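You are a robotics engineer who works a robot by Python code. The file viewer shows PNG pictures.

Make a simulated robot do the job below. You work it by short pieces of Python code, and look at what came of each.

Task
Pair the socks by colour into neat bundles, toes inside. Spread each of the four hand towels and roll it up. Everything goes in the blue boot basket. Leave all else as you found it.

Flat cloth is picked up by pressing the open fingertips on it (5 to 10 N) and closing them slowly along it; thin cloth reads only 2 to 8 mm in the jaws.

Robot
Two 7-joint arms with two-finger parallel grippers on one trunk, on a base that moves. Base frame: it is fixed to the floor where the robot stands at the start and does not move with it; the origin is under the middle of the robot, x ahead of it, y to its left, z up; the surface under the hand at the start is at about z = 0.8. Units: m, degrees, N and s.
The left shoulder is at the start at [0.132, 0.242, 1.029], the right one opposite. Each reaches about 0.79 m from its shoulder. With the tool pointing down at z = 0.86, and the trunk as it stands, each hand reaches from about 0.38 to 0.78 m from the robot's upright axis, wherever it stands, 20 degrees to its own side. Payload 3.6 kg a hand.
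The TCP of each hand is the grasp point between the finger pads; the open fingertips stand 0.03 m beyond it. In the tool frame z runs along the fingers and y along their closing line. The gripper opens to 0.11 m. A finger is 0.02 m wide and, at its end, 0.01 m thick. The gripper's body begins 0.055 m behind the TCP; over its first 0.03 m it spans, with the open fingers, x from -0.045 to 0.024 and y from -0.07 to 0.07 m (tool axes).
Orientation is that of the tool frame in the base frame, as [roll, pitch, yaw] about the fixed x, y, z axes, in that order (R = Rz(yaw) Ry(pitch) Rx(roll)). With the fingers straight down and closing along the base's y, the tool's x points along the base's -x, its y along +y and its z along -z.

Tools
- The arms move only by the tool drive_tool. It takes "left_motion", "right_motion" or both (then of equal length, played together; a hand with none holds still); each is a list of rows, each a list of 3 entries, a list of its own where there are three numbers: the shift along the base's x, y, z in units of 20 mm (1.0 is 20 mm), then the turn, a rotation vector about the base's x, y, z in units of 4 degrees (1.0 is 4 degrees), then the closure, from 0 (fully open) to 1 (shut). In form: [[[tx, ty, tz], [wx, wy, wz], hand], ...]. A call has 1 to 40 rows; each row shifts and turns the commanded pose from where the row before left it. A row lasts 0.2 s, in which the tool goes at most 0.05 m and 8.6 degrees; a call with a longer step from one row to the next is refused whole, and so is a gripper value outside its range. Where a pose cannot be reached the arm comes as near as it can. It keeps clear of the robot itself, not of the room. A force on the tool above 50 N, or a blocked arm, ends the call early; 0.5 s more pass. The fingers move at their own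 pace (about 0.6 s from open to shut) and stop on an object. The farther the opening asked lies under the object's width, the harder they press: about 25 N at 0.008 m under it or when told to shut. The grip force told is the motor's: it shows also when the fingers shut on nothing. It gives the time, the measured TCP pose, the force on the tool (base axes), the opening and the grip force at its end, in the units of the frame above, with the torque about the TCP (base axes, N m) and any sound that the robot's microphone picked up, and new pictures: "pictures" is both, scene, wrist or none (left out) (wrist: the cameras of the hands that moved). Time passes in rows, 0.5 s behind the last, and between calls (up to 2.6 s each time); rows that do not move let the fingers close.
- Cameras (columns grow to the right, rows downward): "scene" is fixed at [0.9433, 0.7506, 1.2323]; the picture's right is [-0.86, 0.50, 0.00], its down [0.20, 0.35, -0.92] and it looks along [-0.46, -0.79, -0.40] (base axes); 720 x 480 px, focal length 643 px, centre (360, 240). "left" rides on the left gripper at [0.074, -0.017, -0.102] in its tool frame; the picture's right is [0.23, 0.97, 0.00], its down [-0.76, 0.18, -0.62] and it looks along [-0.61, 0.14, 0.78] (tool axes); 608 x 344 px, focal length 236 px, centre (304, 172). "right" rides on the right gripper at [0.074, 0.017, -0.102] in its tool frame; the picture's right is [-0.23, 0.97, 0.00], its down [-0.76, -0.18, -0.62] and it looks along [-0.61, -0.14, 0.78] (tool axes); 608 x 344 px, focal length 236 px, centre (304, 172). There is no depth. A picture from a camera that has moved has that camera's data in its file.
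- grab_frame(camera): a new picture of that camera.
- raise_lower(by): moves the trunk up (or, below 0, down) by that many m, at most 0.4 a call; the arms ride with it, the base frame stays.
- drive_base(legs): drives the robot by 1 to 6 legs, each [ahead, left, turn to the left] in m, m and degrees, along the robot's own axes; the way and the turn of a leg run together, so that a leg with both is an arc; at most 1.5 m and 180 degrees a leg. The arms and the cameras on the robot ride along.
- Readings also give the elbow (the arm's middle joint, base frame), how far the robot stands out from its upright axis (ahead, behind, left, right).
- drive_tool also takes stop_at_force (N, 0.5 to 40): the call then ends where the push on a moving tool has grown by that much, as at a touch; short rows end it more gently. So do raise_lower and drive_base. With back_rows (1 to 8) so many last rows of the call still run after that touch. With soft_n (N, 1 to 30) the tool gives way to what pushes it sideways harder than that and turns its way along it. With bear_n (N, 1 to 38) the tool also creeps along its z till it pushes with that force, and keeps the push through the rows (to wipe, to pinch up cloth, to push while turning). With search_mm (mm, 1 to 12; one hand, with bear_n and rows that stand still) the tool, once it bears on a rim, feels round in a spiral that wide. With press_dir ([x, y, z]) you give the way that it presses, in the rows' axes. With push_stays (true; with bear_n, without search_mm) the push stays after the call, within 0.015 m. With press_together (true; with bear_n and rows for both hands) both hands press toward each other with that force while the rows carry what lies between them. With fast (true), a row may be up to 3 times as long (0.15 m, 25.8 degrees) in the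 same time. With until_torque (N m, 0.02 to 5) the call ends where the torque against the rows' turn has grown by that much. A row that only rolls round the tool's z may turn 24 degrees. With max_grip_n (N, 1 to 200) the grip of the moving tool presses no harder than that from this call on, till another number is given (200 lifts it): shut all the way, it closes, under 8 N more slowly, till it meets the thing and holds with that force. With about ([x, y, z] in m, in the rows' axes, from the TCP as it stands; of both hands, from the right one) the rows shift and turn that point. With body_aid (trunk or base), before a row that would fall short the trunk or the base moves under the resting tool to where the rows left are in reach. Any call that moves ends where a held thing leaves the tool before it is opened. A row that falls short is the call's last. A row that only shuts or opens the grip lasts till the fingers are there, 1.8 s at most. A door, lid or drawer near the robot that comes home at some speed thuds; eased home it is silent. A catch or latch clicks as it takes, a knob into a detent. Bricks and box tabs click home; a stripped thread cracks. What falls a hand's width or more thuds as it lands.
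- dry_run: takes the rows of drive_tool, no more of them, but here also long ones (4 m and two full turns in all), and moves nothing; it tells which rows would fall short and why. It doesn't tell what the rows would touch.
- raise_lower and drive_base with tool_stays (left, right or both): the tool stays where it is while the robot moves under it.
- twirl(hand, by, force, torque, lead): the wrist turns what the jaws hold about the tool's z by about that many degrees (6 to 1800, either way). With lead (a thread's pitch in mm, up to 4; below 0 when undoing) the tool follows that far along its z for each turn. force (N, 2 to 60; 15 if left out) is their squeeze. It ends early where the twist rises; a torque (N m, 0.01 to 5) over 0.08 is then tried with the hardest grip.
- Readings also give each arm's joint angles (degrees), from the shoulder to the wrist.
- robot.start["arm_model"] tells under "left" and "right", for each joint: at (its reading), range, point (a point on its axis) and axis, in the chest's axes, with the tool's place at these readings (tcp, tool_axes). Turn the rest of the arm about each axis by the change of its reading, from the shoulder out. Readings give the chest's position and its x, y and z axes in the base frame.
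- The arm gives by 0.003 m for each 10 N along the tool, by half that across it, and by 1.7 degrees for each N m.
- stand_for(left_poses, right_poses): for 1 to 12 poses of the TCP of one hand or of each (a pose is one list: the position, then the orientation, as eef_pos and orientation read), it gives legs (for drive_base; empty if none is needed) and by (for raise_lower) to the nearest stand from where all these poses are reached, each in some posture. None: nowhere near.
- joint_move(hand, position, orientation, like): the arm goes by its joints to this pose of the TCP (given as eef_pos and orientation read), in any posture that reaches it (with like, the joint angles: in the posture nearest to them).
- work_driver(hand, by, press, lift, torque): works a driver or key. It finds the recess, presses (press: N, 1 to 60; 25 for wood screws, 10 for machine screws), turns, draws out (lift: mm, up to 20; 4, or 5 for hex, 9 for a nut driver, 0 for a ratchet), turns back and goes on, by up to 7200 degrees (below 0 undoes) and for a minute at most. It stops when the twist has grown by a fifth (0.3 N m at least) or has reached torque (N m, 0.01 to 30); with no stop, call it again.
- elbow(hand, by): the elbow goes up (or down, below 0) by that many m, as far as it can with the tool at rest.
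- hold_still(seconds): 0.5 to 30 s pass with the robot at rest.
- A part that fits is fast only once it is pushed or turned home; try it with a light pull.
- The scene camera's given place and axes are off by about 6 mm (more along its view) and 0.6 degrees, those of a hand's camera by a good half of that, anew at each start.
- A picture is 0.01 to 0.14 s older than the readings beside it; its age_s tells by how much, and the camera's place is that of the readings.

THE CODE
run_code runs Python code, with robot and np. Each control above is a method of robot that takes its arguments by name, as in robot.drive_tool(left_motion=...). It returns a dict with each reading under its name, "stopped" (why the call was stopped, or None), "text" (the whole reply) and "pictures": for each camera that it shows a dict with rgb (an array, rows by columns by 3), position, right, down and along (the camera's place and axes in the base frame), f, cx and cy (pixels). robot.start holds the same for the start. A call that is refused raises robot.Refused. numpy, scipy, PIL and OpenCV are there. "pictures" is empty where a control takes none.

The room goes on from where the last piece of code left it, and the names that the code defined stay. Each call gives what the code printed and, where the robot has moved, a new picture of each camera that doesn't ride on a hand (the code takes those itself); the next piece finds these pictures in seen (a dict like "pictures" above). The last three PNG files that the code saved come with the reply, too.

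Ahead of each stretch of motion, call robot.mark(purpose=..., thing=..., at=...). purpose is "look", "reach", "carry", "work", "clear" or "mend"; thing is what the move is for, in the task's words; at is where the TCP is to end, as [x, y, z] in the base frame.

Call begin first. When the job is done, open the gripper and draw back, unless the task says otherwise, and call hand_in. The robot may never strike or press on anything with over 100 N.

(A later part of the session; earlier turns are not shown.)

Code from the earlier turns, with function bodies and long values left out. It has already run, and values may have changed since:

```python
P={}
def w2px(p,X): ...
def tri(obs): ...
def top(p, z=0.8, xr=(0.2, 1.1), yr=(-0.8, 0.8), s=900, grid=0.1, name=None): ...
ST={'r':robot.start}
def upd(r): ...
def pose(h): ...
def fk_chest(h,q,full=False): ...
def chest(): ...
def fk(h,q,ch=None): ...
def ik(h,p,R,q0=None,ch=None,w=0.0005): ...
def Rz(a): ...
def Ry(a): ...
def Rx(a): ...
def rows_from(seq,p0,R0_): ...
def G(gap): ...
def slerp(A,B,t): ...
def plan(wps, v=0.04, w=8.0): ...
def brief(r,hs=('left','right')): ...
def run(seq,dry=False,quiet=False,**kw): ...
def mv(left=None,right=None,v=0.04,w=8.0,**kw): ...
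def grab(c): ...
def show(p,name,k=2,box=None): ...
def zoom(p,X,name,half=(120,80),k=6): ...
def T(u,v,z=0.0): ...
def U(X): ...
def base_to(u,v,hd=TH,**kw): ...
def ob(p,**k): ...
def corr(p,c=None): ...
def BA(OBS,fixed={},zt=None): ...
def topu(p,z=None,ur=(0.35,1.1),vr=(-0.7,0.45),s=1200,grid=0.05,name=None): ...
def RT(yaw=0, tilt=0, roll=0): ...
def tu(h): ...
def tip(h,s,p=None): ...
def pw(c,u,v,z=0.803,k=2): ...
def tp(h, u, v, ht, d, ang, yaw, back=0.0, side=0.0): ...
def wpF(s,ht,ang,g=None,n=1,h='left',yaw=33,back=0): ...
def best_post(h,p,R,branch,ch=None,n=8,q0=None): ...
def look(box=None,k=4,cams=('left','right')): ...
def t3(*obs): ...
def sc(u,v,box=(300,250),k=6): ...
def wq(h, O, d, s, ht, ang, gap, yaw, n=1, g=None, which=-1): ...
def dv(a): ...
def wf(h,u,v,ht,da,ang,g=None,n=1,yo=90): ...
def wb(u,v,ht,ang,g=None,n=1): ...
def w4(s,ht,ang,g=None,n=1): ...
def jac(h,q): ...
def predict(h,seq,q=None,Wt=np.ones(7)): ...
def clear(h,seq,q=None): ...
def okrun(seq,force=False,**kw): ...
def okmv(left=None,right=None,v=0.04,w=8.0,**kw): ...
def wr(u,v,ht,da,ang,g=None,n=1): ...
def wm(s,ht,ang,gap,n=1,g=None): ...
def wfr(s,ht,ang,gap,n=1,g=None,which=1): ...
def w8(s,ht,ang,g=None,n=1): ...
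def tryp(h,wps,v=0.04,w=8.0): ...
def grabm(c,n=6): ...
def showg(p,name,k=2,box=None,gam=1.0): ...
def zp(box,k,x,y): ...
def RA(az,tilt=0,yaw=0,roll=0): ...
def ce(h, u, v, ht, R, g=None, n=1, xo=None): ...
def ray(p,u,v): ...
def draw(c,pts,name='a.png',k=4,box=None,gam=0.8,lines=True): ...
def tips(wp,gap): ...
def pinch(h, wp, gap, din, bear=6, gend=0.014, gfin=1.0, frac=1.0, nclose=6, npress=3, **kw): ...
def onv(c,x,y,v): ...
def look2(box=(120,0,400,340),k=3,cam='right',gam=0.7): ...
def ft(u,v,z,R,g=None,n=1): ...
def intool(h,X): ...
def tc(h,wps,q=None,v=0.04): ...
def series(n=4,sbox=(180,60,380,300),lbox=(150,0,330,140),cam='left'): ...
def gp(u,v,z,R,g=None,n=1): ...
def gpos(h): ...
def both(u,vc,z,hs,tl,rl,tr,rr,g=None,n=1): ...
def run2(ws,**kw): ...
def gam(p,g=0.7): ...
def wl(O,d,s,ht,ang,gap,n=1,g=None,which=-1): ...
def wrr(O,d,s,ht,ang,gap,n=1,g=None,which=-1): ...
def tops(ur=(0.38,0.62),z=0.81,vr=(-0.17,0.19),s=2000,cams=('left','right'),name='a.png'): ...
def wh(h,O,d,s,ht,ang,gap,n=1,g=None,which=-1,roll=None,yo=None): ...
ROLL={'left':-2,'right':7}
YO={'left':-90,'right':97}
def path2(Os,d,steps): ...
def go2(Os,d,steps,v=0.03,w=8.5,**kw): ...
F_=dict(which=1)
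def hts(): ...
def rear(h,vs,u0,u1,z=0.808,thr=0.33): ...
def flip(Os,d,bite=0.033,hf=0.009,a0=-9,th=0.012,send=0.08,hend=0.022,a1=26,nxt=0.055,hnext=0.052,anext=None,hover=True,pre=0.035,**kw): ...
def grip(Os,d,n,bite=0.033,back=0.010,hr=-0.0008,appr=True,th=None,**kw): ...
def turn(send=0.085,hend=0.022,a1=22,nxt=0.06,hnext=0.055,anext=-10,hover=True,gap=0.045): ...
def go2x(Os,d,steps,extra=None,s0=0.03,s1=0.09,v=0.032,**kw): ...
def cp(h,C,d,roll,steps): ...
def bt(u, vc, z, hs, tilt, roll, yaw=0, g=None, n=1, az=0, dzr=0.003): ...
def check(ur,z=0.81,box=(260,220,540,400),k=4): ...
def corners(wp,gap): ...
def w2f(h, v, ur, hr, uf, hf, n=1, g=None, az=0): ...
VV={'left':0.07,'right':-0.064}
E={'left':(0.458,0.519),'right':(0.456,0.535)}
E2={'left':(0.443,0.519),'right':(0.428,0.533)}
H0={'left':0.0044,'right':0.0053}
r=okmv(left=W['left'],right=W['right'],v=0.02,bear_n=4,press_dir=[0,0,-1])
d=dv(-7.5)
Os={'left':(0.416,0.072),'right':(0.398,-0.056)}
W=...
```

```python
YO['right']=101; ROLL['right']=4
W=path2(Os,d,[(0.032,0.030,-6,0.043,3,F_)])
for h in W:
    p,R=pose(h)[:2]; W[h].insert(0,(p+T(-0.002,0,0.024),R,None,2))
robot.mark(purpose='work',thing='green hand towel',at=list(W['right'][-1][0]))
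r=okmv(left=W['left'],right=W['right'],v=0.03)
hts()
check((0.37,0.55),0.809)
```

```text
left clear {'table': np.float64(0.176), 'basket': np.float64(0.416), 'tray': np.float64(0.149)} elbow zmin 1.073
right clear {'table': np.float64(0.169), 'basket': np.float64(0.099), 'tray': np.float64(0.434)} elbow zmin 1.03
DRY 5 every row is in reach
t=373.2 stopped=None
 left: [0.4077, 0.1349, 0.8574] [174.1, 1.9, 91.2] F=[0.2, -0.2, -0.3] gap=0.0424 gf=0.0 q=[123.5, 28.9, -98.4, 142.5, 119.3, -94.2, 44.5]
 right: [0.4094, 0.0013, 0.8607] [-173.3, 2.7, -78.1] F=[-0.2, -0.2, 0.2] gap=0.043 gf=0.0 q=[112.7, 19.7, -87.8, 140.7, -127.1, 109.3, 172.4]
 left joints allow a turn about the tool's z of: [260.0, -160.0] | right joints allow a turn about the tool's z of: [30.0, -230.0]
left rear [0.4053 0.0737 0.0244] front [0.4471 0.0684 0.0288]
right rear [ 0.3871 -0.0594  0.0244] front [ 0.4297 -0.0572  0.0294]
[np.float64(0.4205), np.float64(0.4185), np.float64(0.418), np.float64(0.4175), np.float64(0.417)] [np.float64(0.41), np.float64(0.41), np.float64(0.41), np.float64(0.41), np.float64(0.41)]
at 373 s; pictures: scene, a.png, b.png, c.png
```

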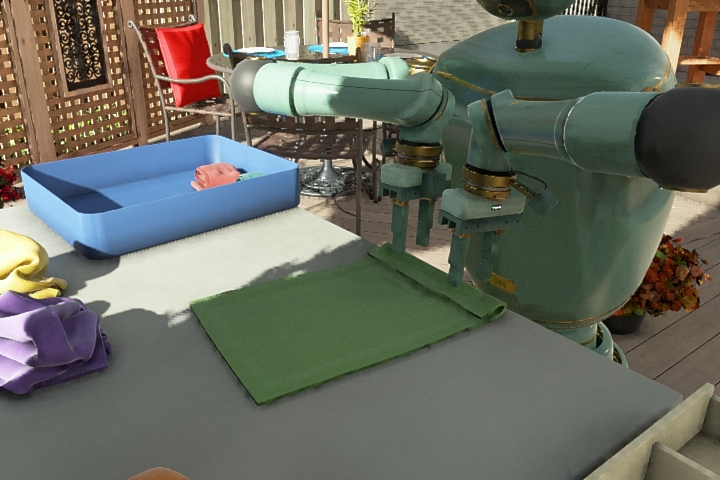

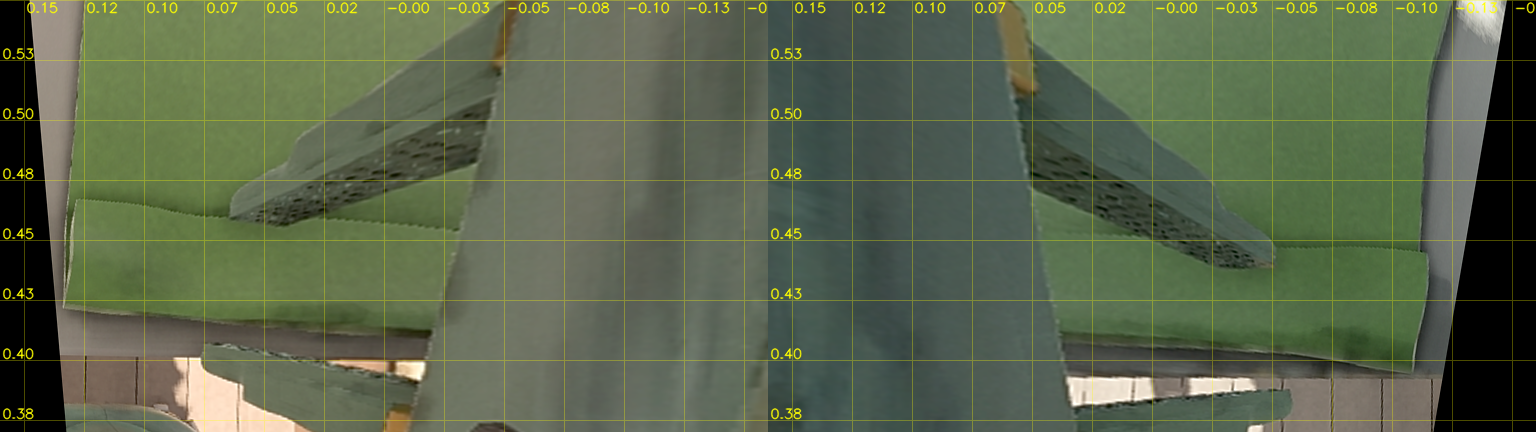

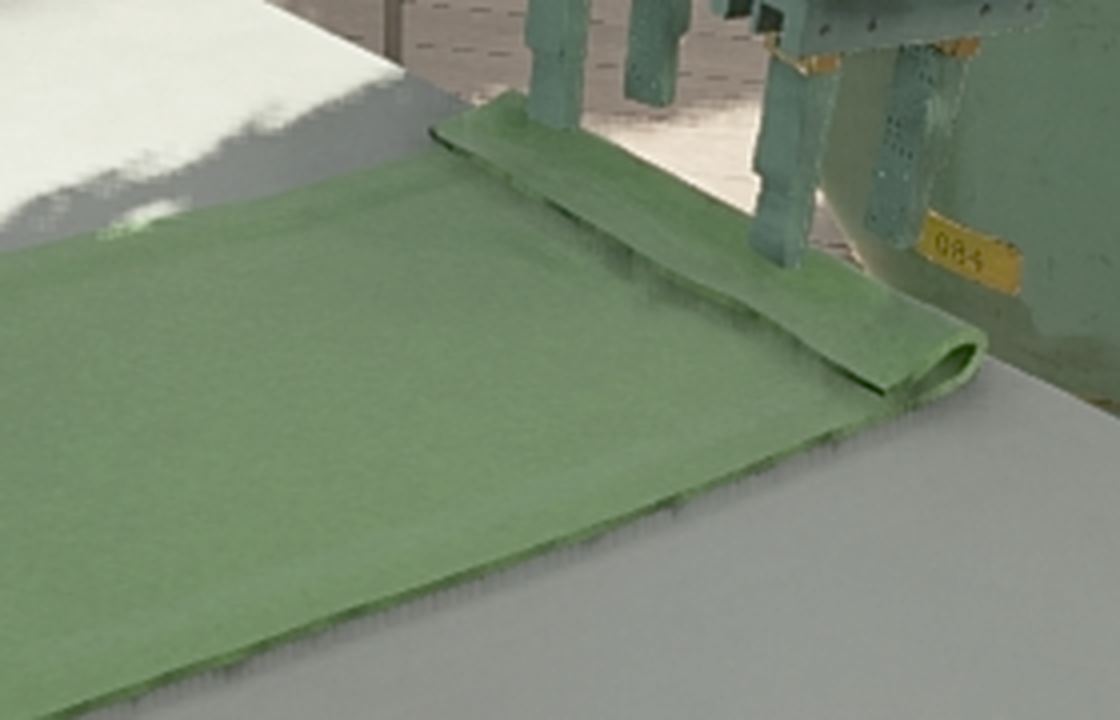

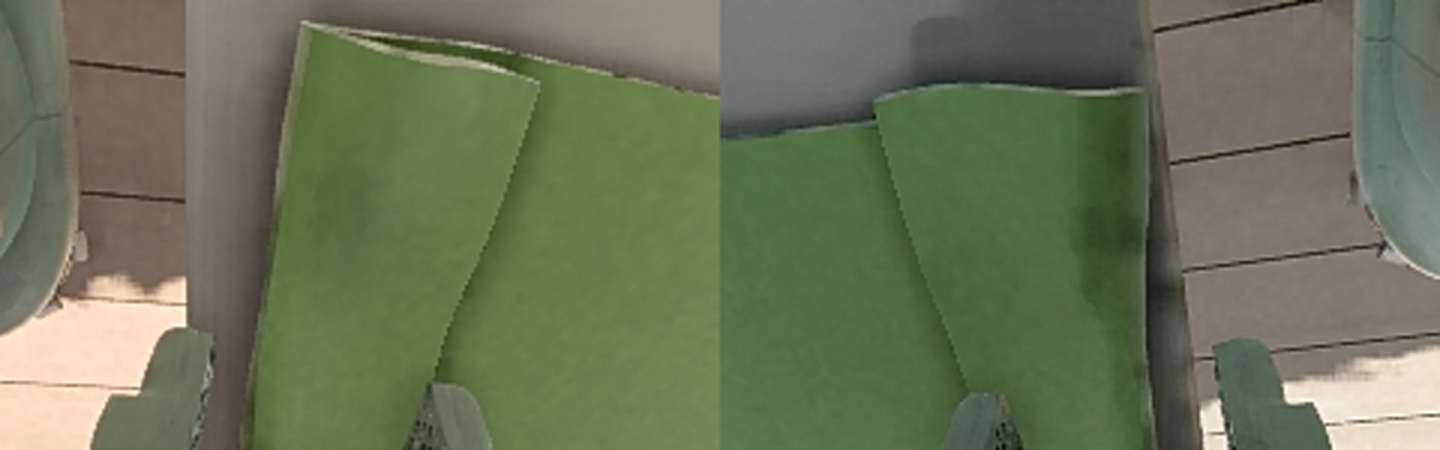

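```python
d=dv(-6.5)
Os={'left':(0.417,0.072),'right':(0.403,-0.056)}
st=grip(Os,d,2,bite=0.031,back=0.011,hr=-0.0005,appr=False,th=0.008)
r=go2(Os,d,st)
hts()
ok=all(0.004<r[h+'_finger_gap']<0.012 for h in Os)
print(ok,ST['flip'])
def over(send,hend,a1,hi,ov=0.015):
    f=ST['flip']; th,a0,s0=f['th'],f['a'],f['s0']; K=dict(which=0,g=f['g']); so=send+ov
    return [(s0+0.08*(so-s0),0.55*hi,a0+0.1*(a1-a0),th,1,K),(s0+0.42*(so-s0),hi,a0+0.38*(a1-a0),th,1,K),(s0+0.82*(so-s0),hi-0.2*(hi-hend),a0+0.64*(a1-a0),th,1,K),(so,hend+0.3*(hi-hend),a0+0.84*(a1-a0),th,1,K),(send+0.55*ov,hend+0.001,a0+0.95*(a1-a0),th,1,K),(send,hend,a1,th,1,K)]
if ok:
    r=go2(Os,d,over(0.071,0.014,34,0.036))
    hts()
check((0.40,0.56),0.809)
```

```text
left clear {'table': np.float64(0.159), 'basket': np.float64(0.414), 'tray': np.float64(0.155)} elbow zmin 1.078
right clear {'table': np.float64(0.162), 'basket': np.float64(0.105), 'tray': np.float64(0.423)} elbow zmin 1.035
DRY 8 every row is in reach
t=375.1 stopped=None
 left: [0.4212, 0.1349, 0.8348] [168.0, 2.1, 91.9] F=[-0.5, -0.9, 2.4] gap=0.008 gf=18.8 q=[120.7, 27.8, -102.2, 143.7, 107.8, -95.3, 49.7]
 right: [0.4269, 0.0047, 0.8388] [-167.5, 1.9, -77.0] F=[-2.0, 1.4, 5.5] gap=0.008 gf=6.5 q=[110.9, 19.2, -92.5, 140.7, -138.0, 111.1, 171.0]
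 left joints allow a turn about the tool's z of: [250.0, -130.0] | right joints allow a turn about the tool's z of: [20.0, -240.0]
left rear [0.4388 0.069  0.0036] front [0.4466 0.0682 0.0053]
right rear [ 0.4253 -0.058   0.0047] front [ 0.4331 -0.0575  0.0064]
True {'th': 0.008, 'a': np.float64(-12.15063982794104), 's0': 0.027, 'g': 0.990909090909091}
left clear {'table': np.float64(0.138), 'basket': np.float64(0.384), 'tray': np.float64(0.144)} elbow zmin 1.053
right clear {'table': np.float64(0.135), 'basket': np.float64(0.06), 'tray': np.float64(0.432)} elbow zmin 0.995
DRY 9 every row is in reach
t=377.4 stopped=None
 left: [0.4903, 0.1365, 0.8399] [-146.2, 2.1, 92.2] F=[0.1, -2.6, 0.6] gap=0.0053 gf=24.6 q=[114.6, 22.1, -103.1, 97.0, 162.1, -110.8, 10.0]
 right: [0.4962, 0.0057, 0.8436] [147.2, 10.1, -78.5] F=[-0.3, 3.9, 2.1] gap=0.0069 gf=4.1 q=[101.6, 25.4, -86.1, 101.4, -99.4, 114.0, 123.4]
 left joints allow a turn about the tool's z of: [200.0, -170.0] | right joints allow a turn about the tool's z of: [50.0, -290.0]
left rear [0.4863 0.0629 0.0155] front [0.4907 0.0623 0.0125]
right rear [ 0.4721 -0.0654  0.0166] front [ 0.4779 -0.0645  0.0129]
[np.float64(0.4615), np.float64(0.462), np.float64(0.4625), np.float64(0.462), np.float64(0.4615)] [np.float64(0.4665), np.float64(0.4435), np.float64(0.4455), np.float64(0.453), np.float64(0.4775)]
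at 377 s; pictures: scene, a.png, b.png, c.png
```

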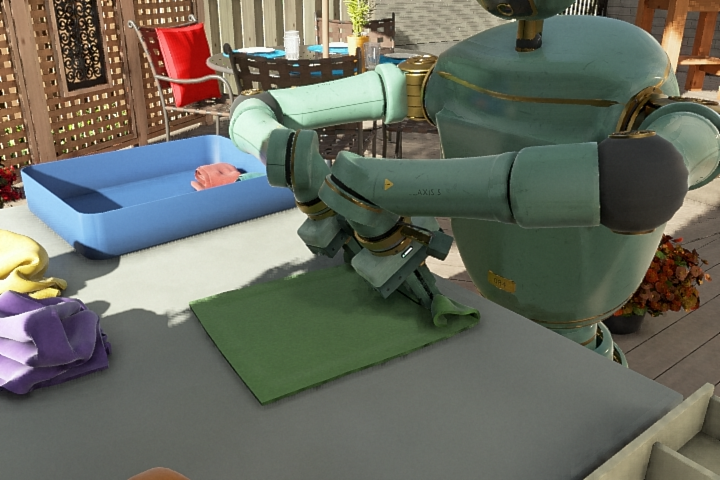

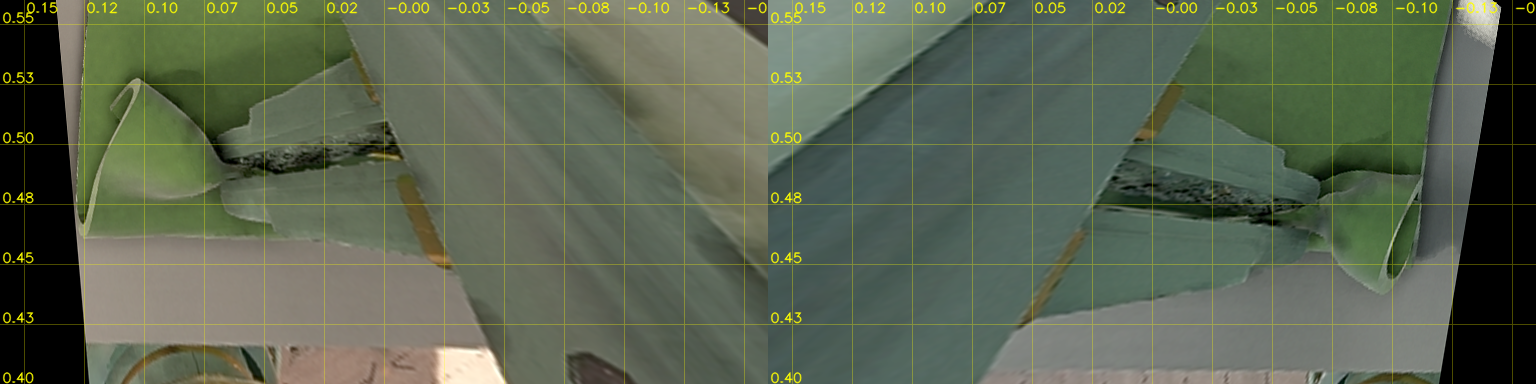

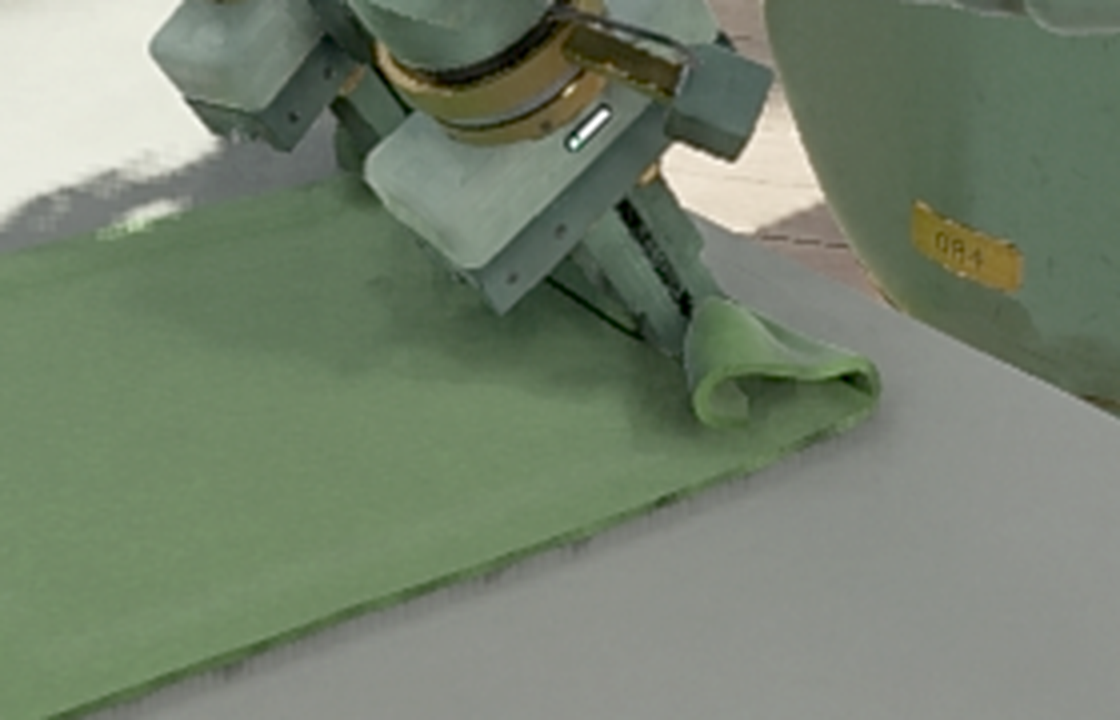

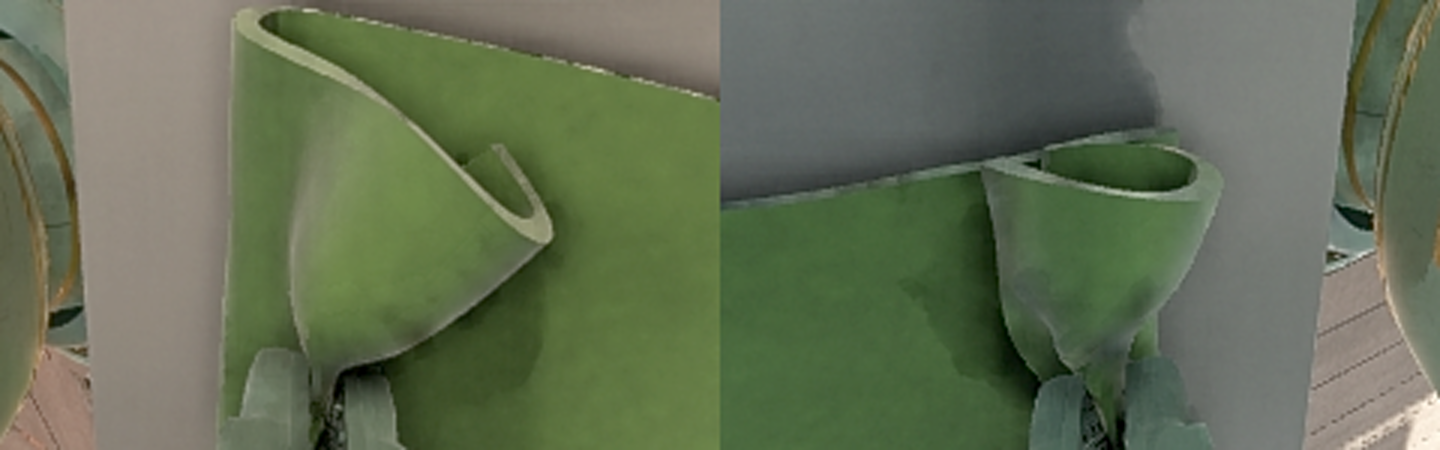

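```python
for c in ['scene','left','right']: P[c]=grabm(c,8)
showg(P['right'],'a.png',9,(230,20,370,150),0.6)
showg(P['left'],'b.png',7,(250,0,420,170),0.6)
showg(P['scene'],'c.png',9,(320,230,490,345),0.6)
```

```text
at 377 s; pictures: a.png, b.png, c.png
```

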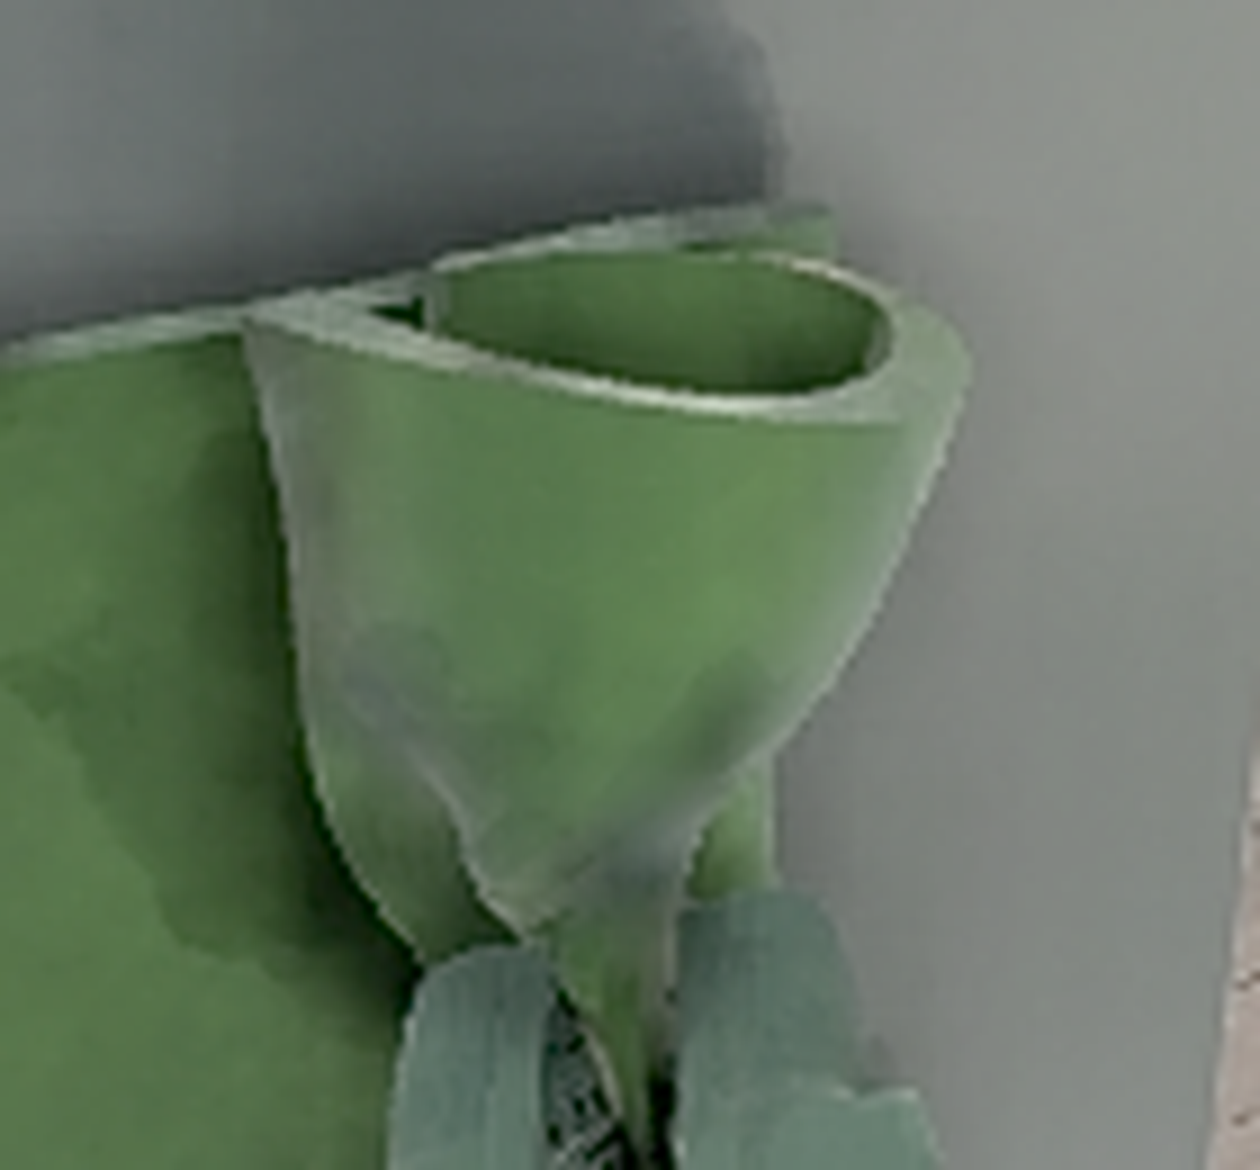

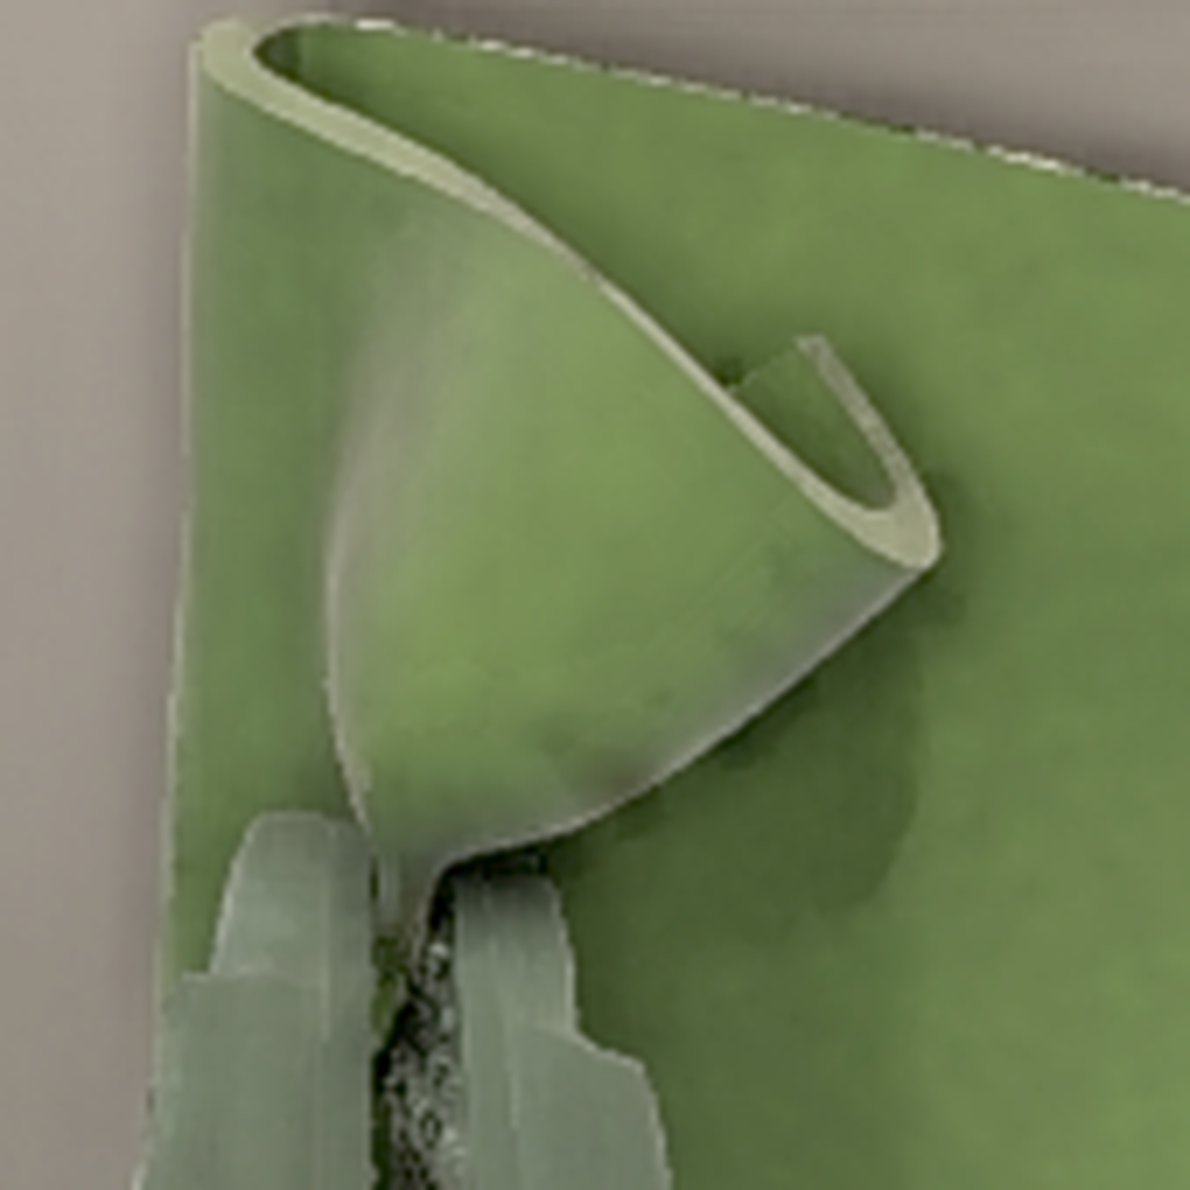

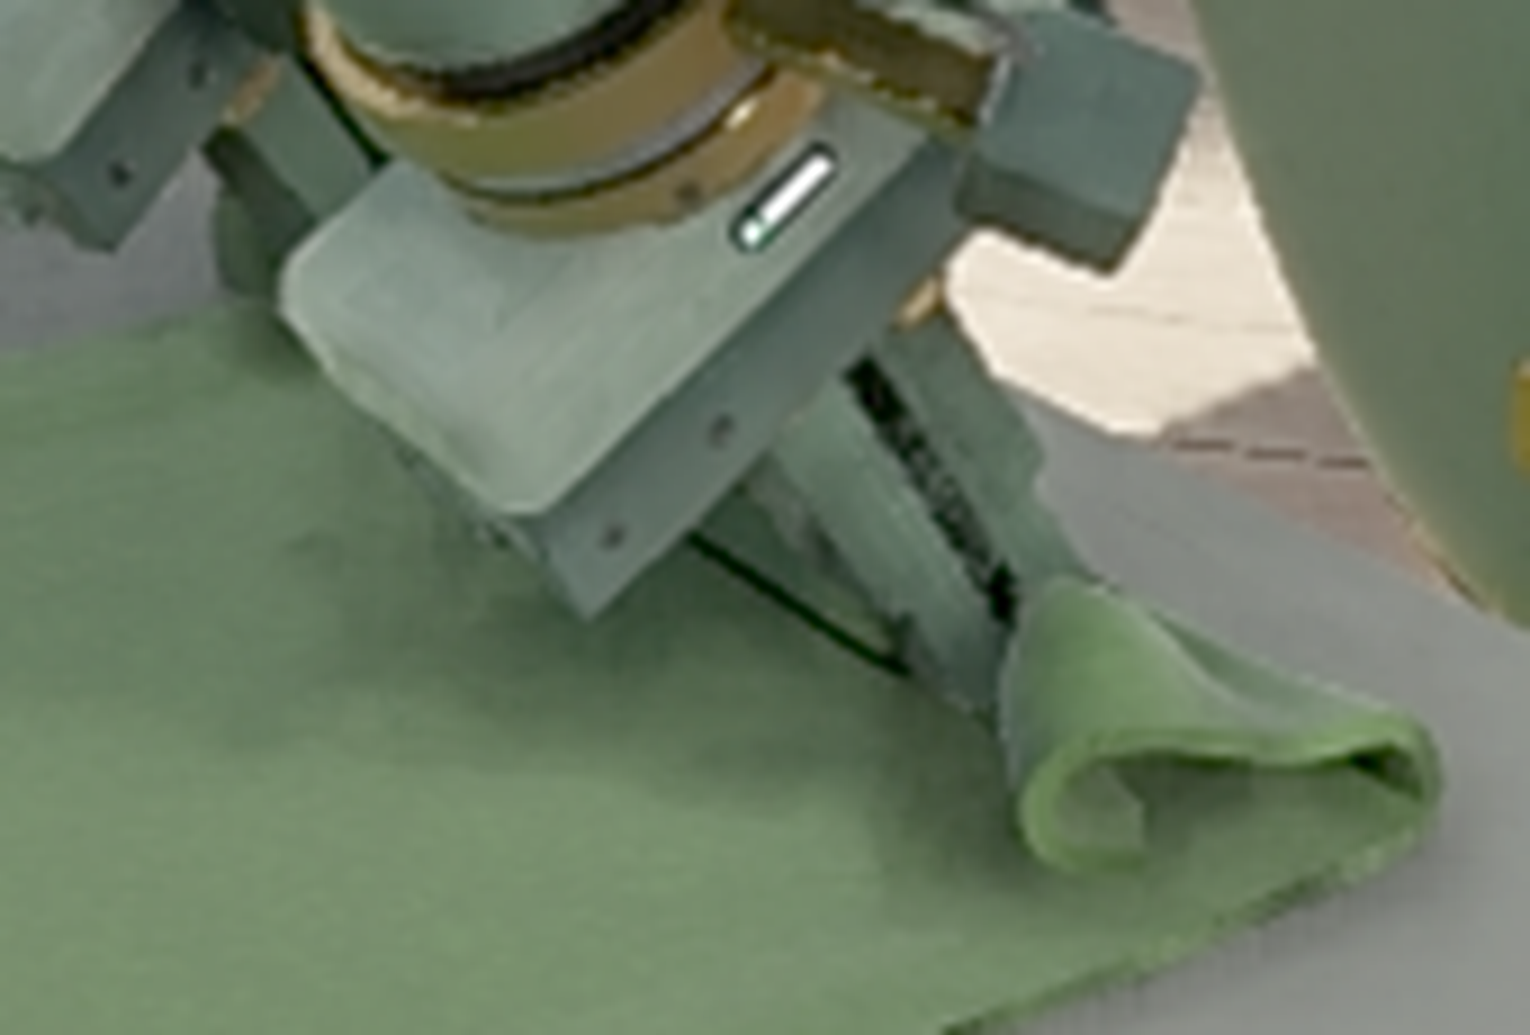

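```python
YO['right']=92; ROLL['right']=-2; ROLL['left']=2
Os={'left':(0.417,0.070),'right':(0.403,-0.054)}
K=dict(which=0,g=1.0); th=0.007
st=[(0.072,0.040,28,th,1,K),(0.076,0.062,26,th,2,K),(0.092,0.050,28,th,1,K),(0.102,0.030,31,th,1,K),(0.102,0.018,32,th,1,K)]
robot.mark(purpose='mend',thing='green hand towel',at=list(path2(Os,d,st)['right'][-1][0]))
r=go2(Os,d,st)
check((0.42,0.58),0.809)
```

```text
left clear {'table': np.float64(0.146), 'basket': np.float64(0.369), 'tray': np.float64(0.131)} elbow zmin 1.031
right clear {'table': np.float64(0.148), 'basket': np.float64(0.073), 'tray': np.float64(0.421)} elbow zmin 1.008
DRY 7 every row is in reach
t=379.3 stopped=None
 left: [0.5192, 0.1357, 0.8438] [-148.2, -2.2, 92.0] F=[-0.7, -0.7, 1.0] gap=0.0053 gf=25.2 q=[107.1, 18.8, -92.0, 89.4, 163.2, -128.8, 23.9]
 right: [0.5231, 0.0117, 0.8454] [147.7, -1.3, -86.1] F=[-1.9, 1.3, -0.4] gap=0.0069 gf=4.2 q=[106.1, 20.5, -90.6, 93.0, -101.6, 119.6, 128.2]
 left joints allow a turn about the tool's z of: [200.0, -160.0] | right joints allow a turn about the tool's z of: [40.0, -300.0]
[np.float64(0.4795), np.float64(0.4795), np.float64(0.4785), np.float64(0.478), np.float64(0.477)] [np.float64(0.4605), np.float64(0.4655), np.float64(0.469), np.float64(0.481), np.float64(0.4725)]
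at 379 s; pictures: scene, a.png, b.png, c.png
```

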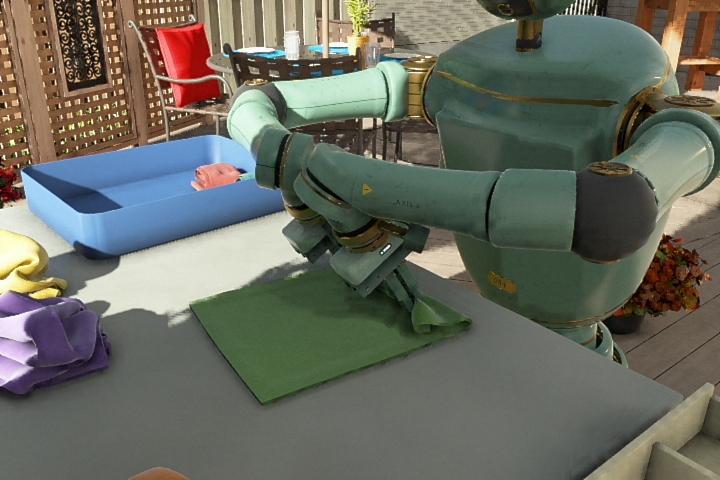

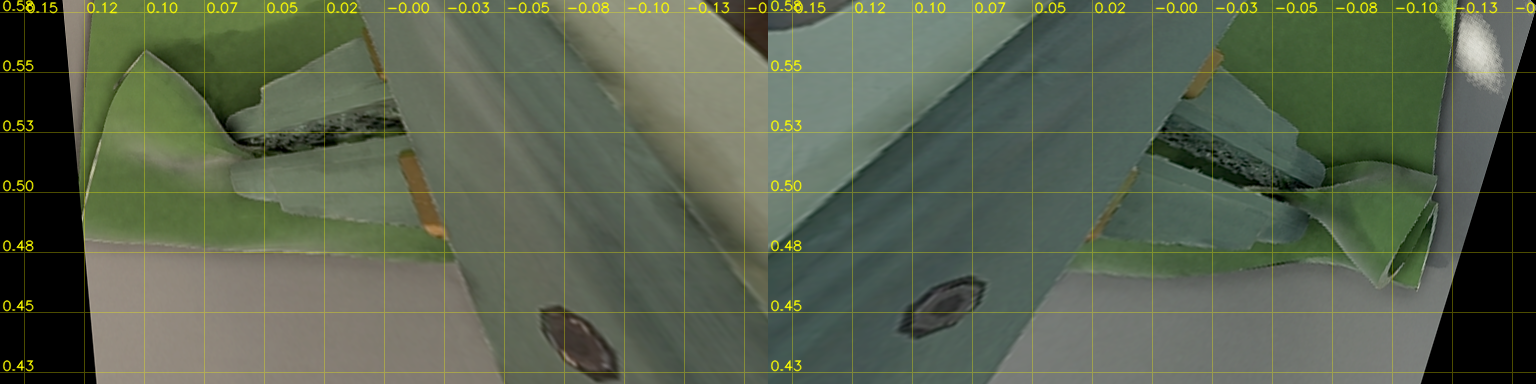

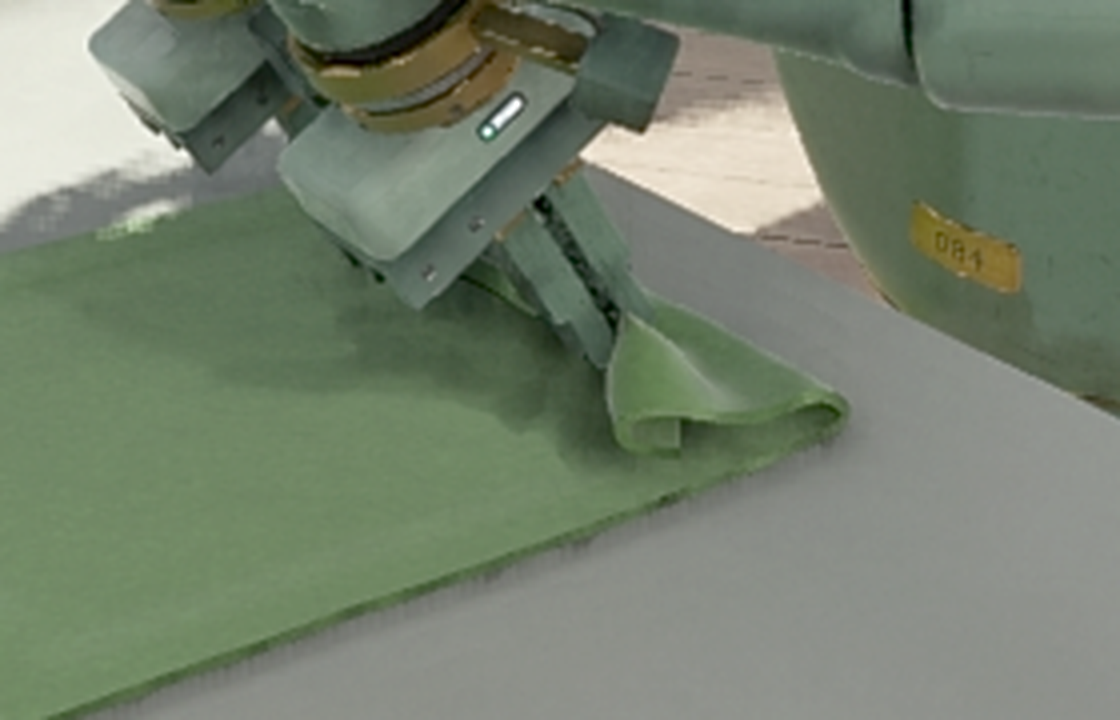

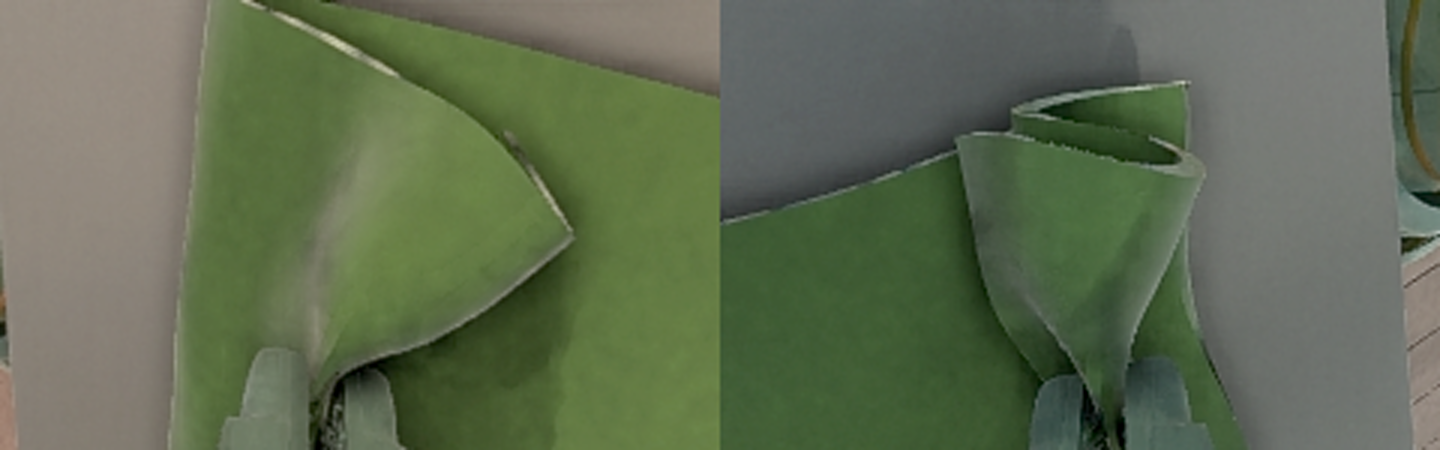

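```python
Ow={'left':(0.421,0.106),'right':(0.399,-0.086)}
for yo,ro in ((96,0),(96,4),(101,0),(101,4),(106,0),(101,-5)):
    YO['right']=yo; ROLL['right']=ro
    W=path2(Ow,d,[(0.032,0.032,-6,0.043,1,F_),(0.032,0.005,-6,0.043,1,F_),(0.032,0.005,-12,0.012,1,F_)])
    print(yo,ro); tc('right',W['right'][:2]); tc('right',W['right'])
for ro in (-2,2):
    ROLL['left']=ro
    W=path2(Ow,d,[(0.032,0.032,-6,0.043,1,F_),(0.032,0.005,-6,0.043,1,F_),(0.032,0.005,-12,0.012,1,F_)])
    tc('left',W['left'][:2]); tc('left',W['left'])
print([ (j['range']) for j in robot.start['arm_model']['right']['joints']] if 'joints' in robot.start['arm_model']['right'] else robot.start['arm_model']['right'].keys())
```

```text
96 0
{'table': 0.157, 'basket': 0.084, 'tray': 0.426} ez 1.017 q [ 108.   23.  -90.  142. -133.  114.  171.] err 0.0
{'table': 0.157, 'basket': 0.084, 'tray': 0.426} ez 1.017 q [ 110.   22.  -92.  143. -140.  118.  171.] err 0.0
96 4
{'table': 0.156, 'basket': 0.082, 'tray': 0.426} ez 1.016 q [ 108.   23.  -90.  136. -133.  110.  168.] err 0.0416
{'table': 0.156, 'basket': 0.082, 'tray': 0.421} ez 1.016 q [ 108.   22.  -91.  136. -139.  113.  168.] err 0.0462
101 0
{'table': 0.158, 'basket': 0.084, 'tray': 0.425} ez 1.018 q [ 111.   23.  -92.  142. -130.  111.  169.] err 0.0
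{'table': 0.158, 'basket': 0.084, 'tray': 0.425} ez 1.018 q [ 114.   22.  -95.  143. -136.  112.  170.] err 0.0
101 4
{'table': 0.156, 'basket': 0.082, 'tray': 0.427} ez 1.016 q [ 114.   23.  -95.  137. -127.  102.  168.] err 0.0352
{'table': 0.156, 'basket': 0.082, 'tray': 0.425} ez 1.016 q [ 114.   22.  -95.  137. -135.  106.  168.] err 0.0398
106 0
{'table': 0.158, 'basket': 0.085, 'tray': 0.423} ez 1.018 q [ 111.   23.  -93.  142. -130.  110.  164.] err 0.0
{'table': 0.158, 'basket': 0.085, 'tray': 0.423} ez 1.018 q [ 114.   22.  -95.  143. -135.  111.  166.] err 0.0
101 -5
{'table': 0.16, 'basket': 0.087, 'tray': 0.421} ez 1.02 q [ 113.   19.  -94.  139. -128.  114.  167.] err 0.0
{'table': 0.16, 'basket': 0.087, 'tray': 0.42} ez 1.02 q [ 116.   18.  -96.  140. -133.  114.  169.] err 0.0
{'table': 0.139, 'basket': 0.388, 'tray': 0.079} ez 0.999 q [ 102.   34.  -85.  135.  120. -115.   43.] err 0.0465
{'table': 0.13, 'basket': 0.388, 'tray': 0.071} ez 0.99 q [ 100.   33.  -84.  135.  114. -117.   44.] err 0.0528
{'table': 0.159, 'basket': 0.385, 'tray': 0.106} ez 1.019 q [ 108.   30.  -91.  134.  121. -113.   45.] err 0.0448
{'table': 0.159, 'basket': 0.385, 'tray': 0.106} ez 1.019 q [ 109.   30.  -92.  134.  115. -113.   46.] err 0.0511
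dict_keys(['at', 'range', 'point', 'axis', 'slides', 'tcp', 'tool_axes'])
at 379 s; pictures: none, as the robot has not moved
```

```python
print(robot.start['arm_model']['right']['range'],robot.start['arm_model']['left']['range'])
for v,ro in ((0.106,6),(0.106,10),(0.10,8),(0.106,14)):
    ROLL['left']=ro; Ow['left']=(0.421,v)
    W=path2(Ow,d,[(0.032,0.032,-6,0.043,1,F_),(0.032,0.005,-6,0.043,1,F_),(0.032,0.005,-12,0.012,1,F_),(0.05,0.035,8,0.012,1,F_),(0.085,0.02,30,0.012,1,F_)])
    print(v,ro); tc('left',W['left'][:2]); tc('left',W['left'][:3]); tc('left',W['left'])
for yo,ro in ((96,-2),(96,-6),(92,-4)):
    YO['right']=yo; ROLL['right']=ro
    W=path2(Ow,d,[(0.032,0.032,-6,0.043,1,F_),(0.032,0.005,-6,0.043,1,F_),(0.032,0.005,-12,0.012,1,F_),(0.05,0.035,8,0.012,1,F_),(0.085,0.02,30,0.012,1,F_)])
    print(yo,ro); tc('right',W['right'][:2]); tc('right',W['right'][:3]); tc('right',W['right'])
```

```text
[[-66.0, 170.0], [-23.0, 147.0], [-147.0, 147.0], [2.0, 144.0], [-164.0, 164.0], [-164.0, 164.0], [-172.0, 172.0]] [[-66.0, 170.0], [-23.0, 147.0], [-147.0, 147.0], [2.0, 144.0], [-164.0, 164.0], [-164.0, 164.0], [-172.0, 172.0]]
0.106 6
{'table': 0.16, 'basket': 0.382, 'tray': 0.112} ez 1.021 q [ 110.   30.  -93.  143.  124. -117.   55.] err 0.0
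{'table': 0.16, 'basket': 0.382, 'tray': 0.112} ez 1.021 q [ 111.   30.  -94.  143.  119. -118.   56.] err 0.0062
{'table': 0.154, 'basket': 0.382, 'tray': 0.112} ez 1.021 q [ 111.   25.  -96.   99.  163. -127.   26.] err 0.0062
0.106 10
{'table': 0.16, 'basket': 0.379, 'tray': 0.115} ez 1.023 q [ 113.   27.  -96.  141.  127. -118.   57.] err 0.0
{'table': 0.158, 'basket': 0.379, 'tray': 0.115} ez 1.023 q [ 114.   26.  -97.  142.  122. -120.   59.] err 0.0
{'table': 0.153, 'basket': 0.379, 'tray': 0.115} ez 1.023 q [ 115.   22. -101.   98.  164. -126.   26.] err 0.0
0.1 8
{'table': 0.16, 'basket': 0.379, 'tray': 0.114} ez 1.022 q [ 112.   27.  -94.  141.  126. -117.   57.] err 0.0
{'table': 0.159, 'basket': 0.379, 'tray': 0.114} ez 1.022 q [ 113.   27.  -95.  142.  121. -119.   59.] err 0.0
{'table': 0.154, 'basket': 0.379, 'tray': 0.114} ez 1.022 q [ 112.   23.  -97.   98.  163. -128.   28.] err 0.0
0.106 14
{'table': 0.158, 'basket': 0.376, 'tray': 0.118} ez 1.025 q [ 116.   23.  -98.  139.  130. -119.   59.] err 0.0
{'table': 0.156, 'basket': 0.376, 'tray': 0.118} ez 1.025 q [ 117.   22.  -99.  141.  125. -121.   61.] err 0.0
{'table': 0.156, 'basket': 0.376, 'tray': 0.118} ez 1.025 q [ 122.   24. -107.  112.  159. -113.   28.] err 0.0526
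96 -2
{'table': 0.158, 'basket': 0.085, 'tray': 0.425} ez 1.018 q [ 109.   22.  -91.  141. -132.  116.  171.] err 0.0
{'table': 0.158, 'basket': 0.085, 'tray': 0.425} ez 1.018 q [ 110.   21.  -92.  142. -139.  119.  171.] err 0.0
{'table': 0.148, 'basket': 0.073, 'tray': 0.425} ez 1.008 q [ 104.   28.  -87.  104. -105.  120.  129.] err 0.0
96 -6
{'table': 0.16, 'basket': 0.087, 'tray': 0.417} ez 1.02 q [ 110.   18.  -92.  139. -131.  119.  170.] err 0.0
{'table': 0.16, 'basket': 0.087, 'tray': 0.417} ez 1.02 q [ 113.   17.  -95.  140. -136.  119.  171.] err 0.0
{'table': 0.157, 'basket': 0.085, 'tray': 0.417} ez 1.02 q [ 107.   25.  -90.  103. -104.  121.  129.] err 0.0
92 -4
{'table': 0.153, 'basket': 0.082, 'tray': 0.424} ez 1.013 q [ 106.   20.  -88.  140. -136.  123.  171.] err 0.0
{'table': 0.153, 'basket': 0.082, 'tray': 0.424} ez 1.013 q [ 109.   19.  -91.  141. -141.  124.  172.] err 0.0
{'table': 0.14, 'basket': 0.065, 'tray': 0.424} ez 1.0 q [ 103.   26.  -85.  103. -108.  125.  132.] err 0.0
at 379 s; pictures: none, as the robot has not moved
```

```python
YO['right']=97; ROLL['right']=-2; ROLL['left']=3
K=dict(which=0,g=1.0); th=0.007
st=[(0.088,0.040,24,th,1,K),(0.060,0.042,10,th,1,K),(0.038,0.024,-3,th,1,K),(0.028,0.010,-10,th,1,K),(0.032,0.006,-10,th,1,dict(which=1,g=1.0)),
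    (0.032,0.006,-7,0.043,4,F_),(0.033,0.030,-6,0.043,2,F_)]
W=path2(Os,d,st)
ROLL['left']=8
Ow={'left':(0.421,0.103),'right':(0.399,-0.086)}
W2=path2(Ow,d,[(0.032,0.031,-6,0.043,2,F_)])
robot.mark(purpose='mend',thing='green hand towel',at=list(W2['right'][-1][0]))
r=okmv(left=W['left']+W2['left'],right=W['right']+W2['right'],v=0.03,w=8.5)
check((0.37,0.55),0.809)
```

```text
left clear {'table': np.float64(0.163), 'basket': np.float64(0.375), 'tray': np.float64(0.121)} elbow zmin 1.028
right clear {'table': np.float64(0.163), 'basket': np.float64(0.091), 'tray': np.float64(0.402)} elbow zmin 1.023
DRY 16 every row is in reach
t=383.1 stopped=None
 left: [0.408, 0.1615, 0.8611] [174.3, -7.9, 91.9] F=[-0.3, -0.1, -0.4] gap=0.0426 gf=0.1 q=[116.4, 28.2, -91.6, 141.4, 132.0, -116.9, 55.3]
 right: [0.4147, -0.0234, 0.864] [-173.9, -2.4, -80.7] F=[-0.3, 0.1, 0.0] gap=0.043 gf=0.1 q=[112.6, 21.6, -87.0, 141.3, -127.3, 116.6, 169.4]
 left joints allow a turn about the tool's z of: [260.0, -160.0] | right joints allow a turn about the tool's z of: [30.0, -240.0]
[np.float64(0.41), np.float64(0.411), np.float64(0.411), np.float64(0.41), np.float64(0.41)] [np.float64(0.41), np.float64(0.41), np.float64(0.41), np.float64(0.41), np.float64(0.41)]
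at 383 s; pictures: scene, a.png, b.png, c.png
```

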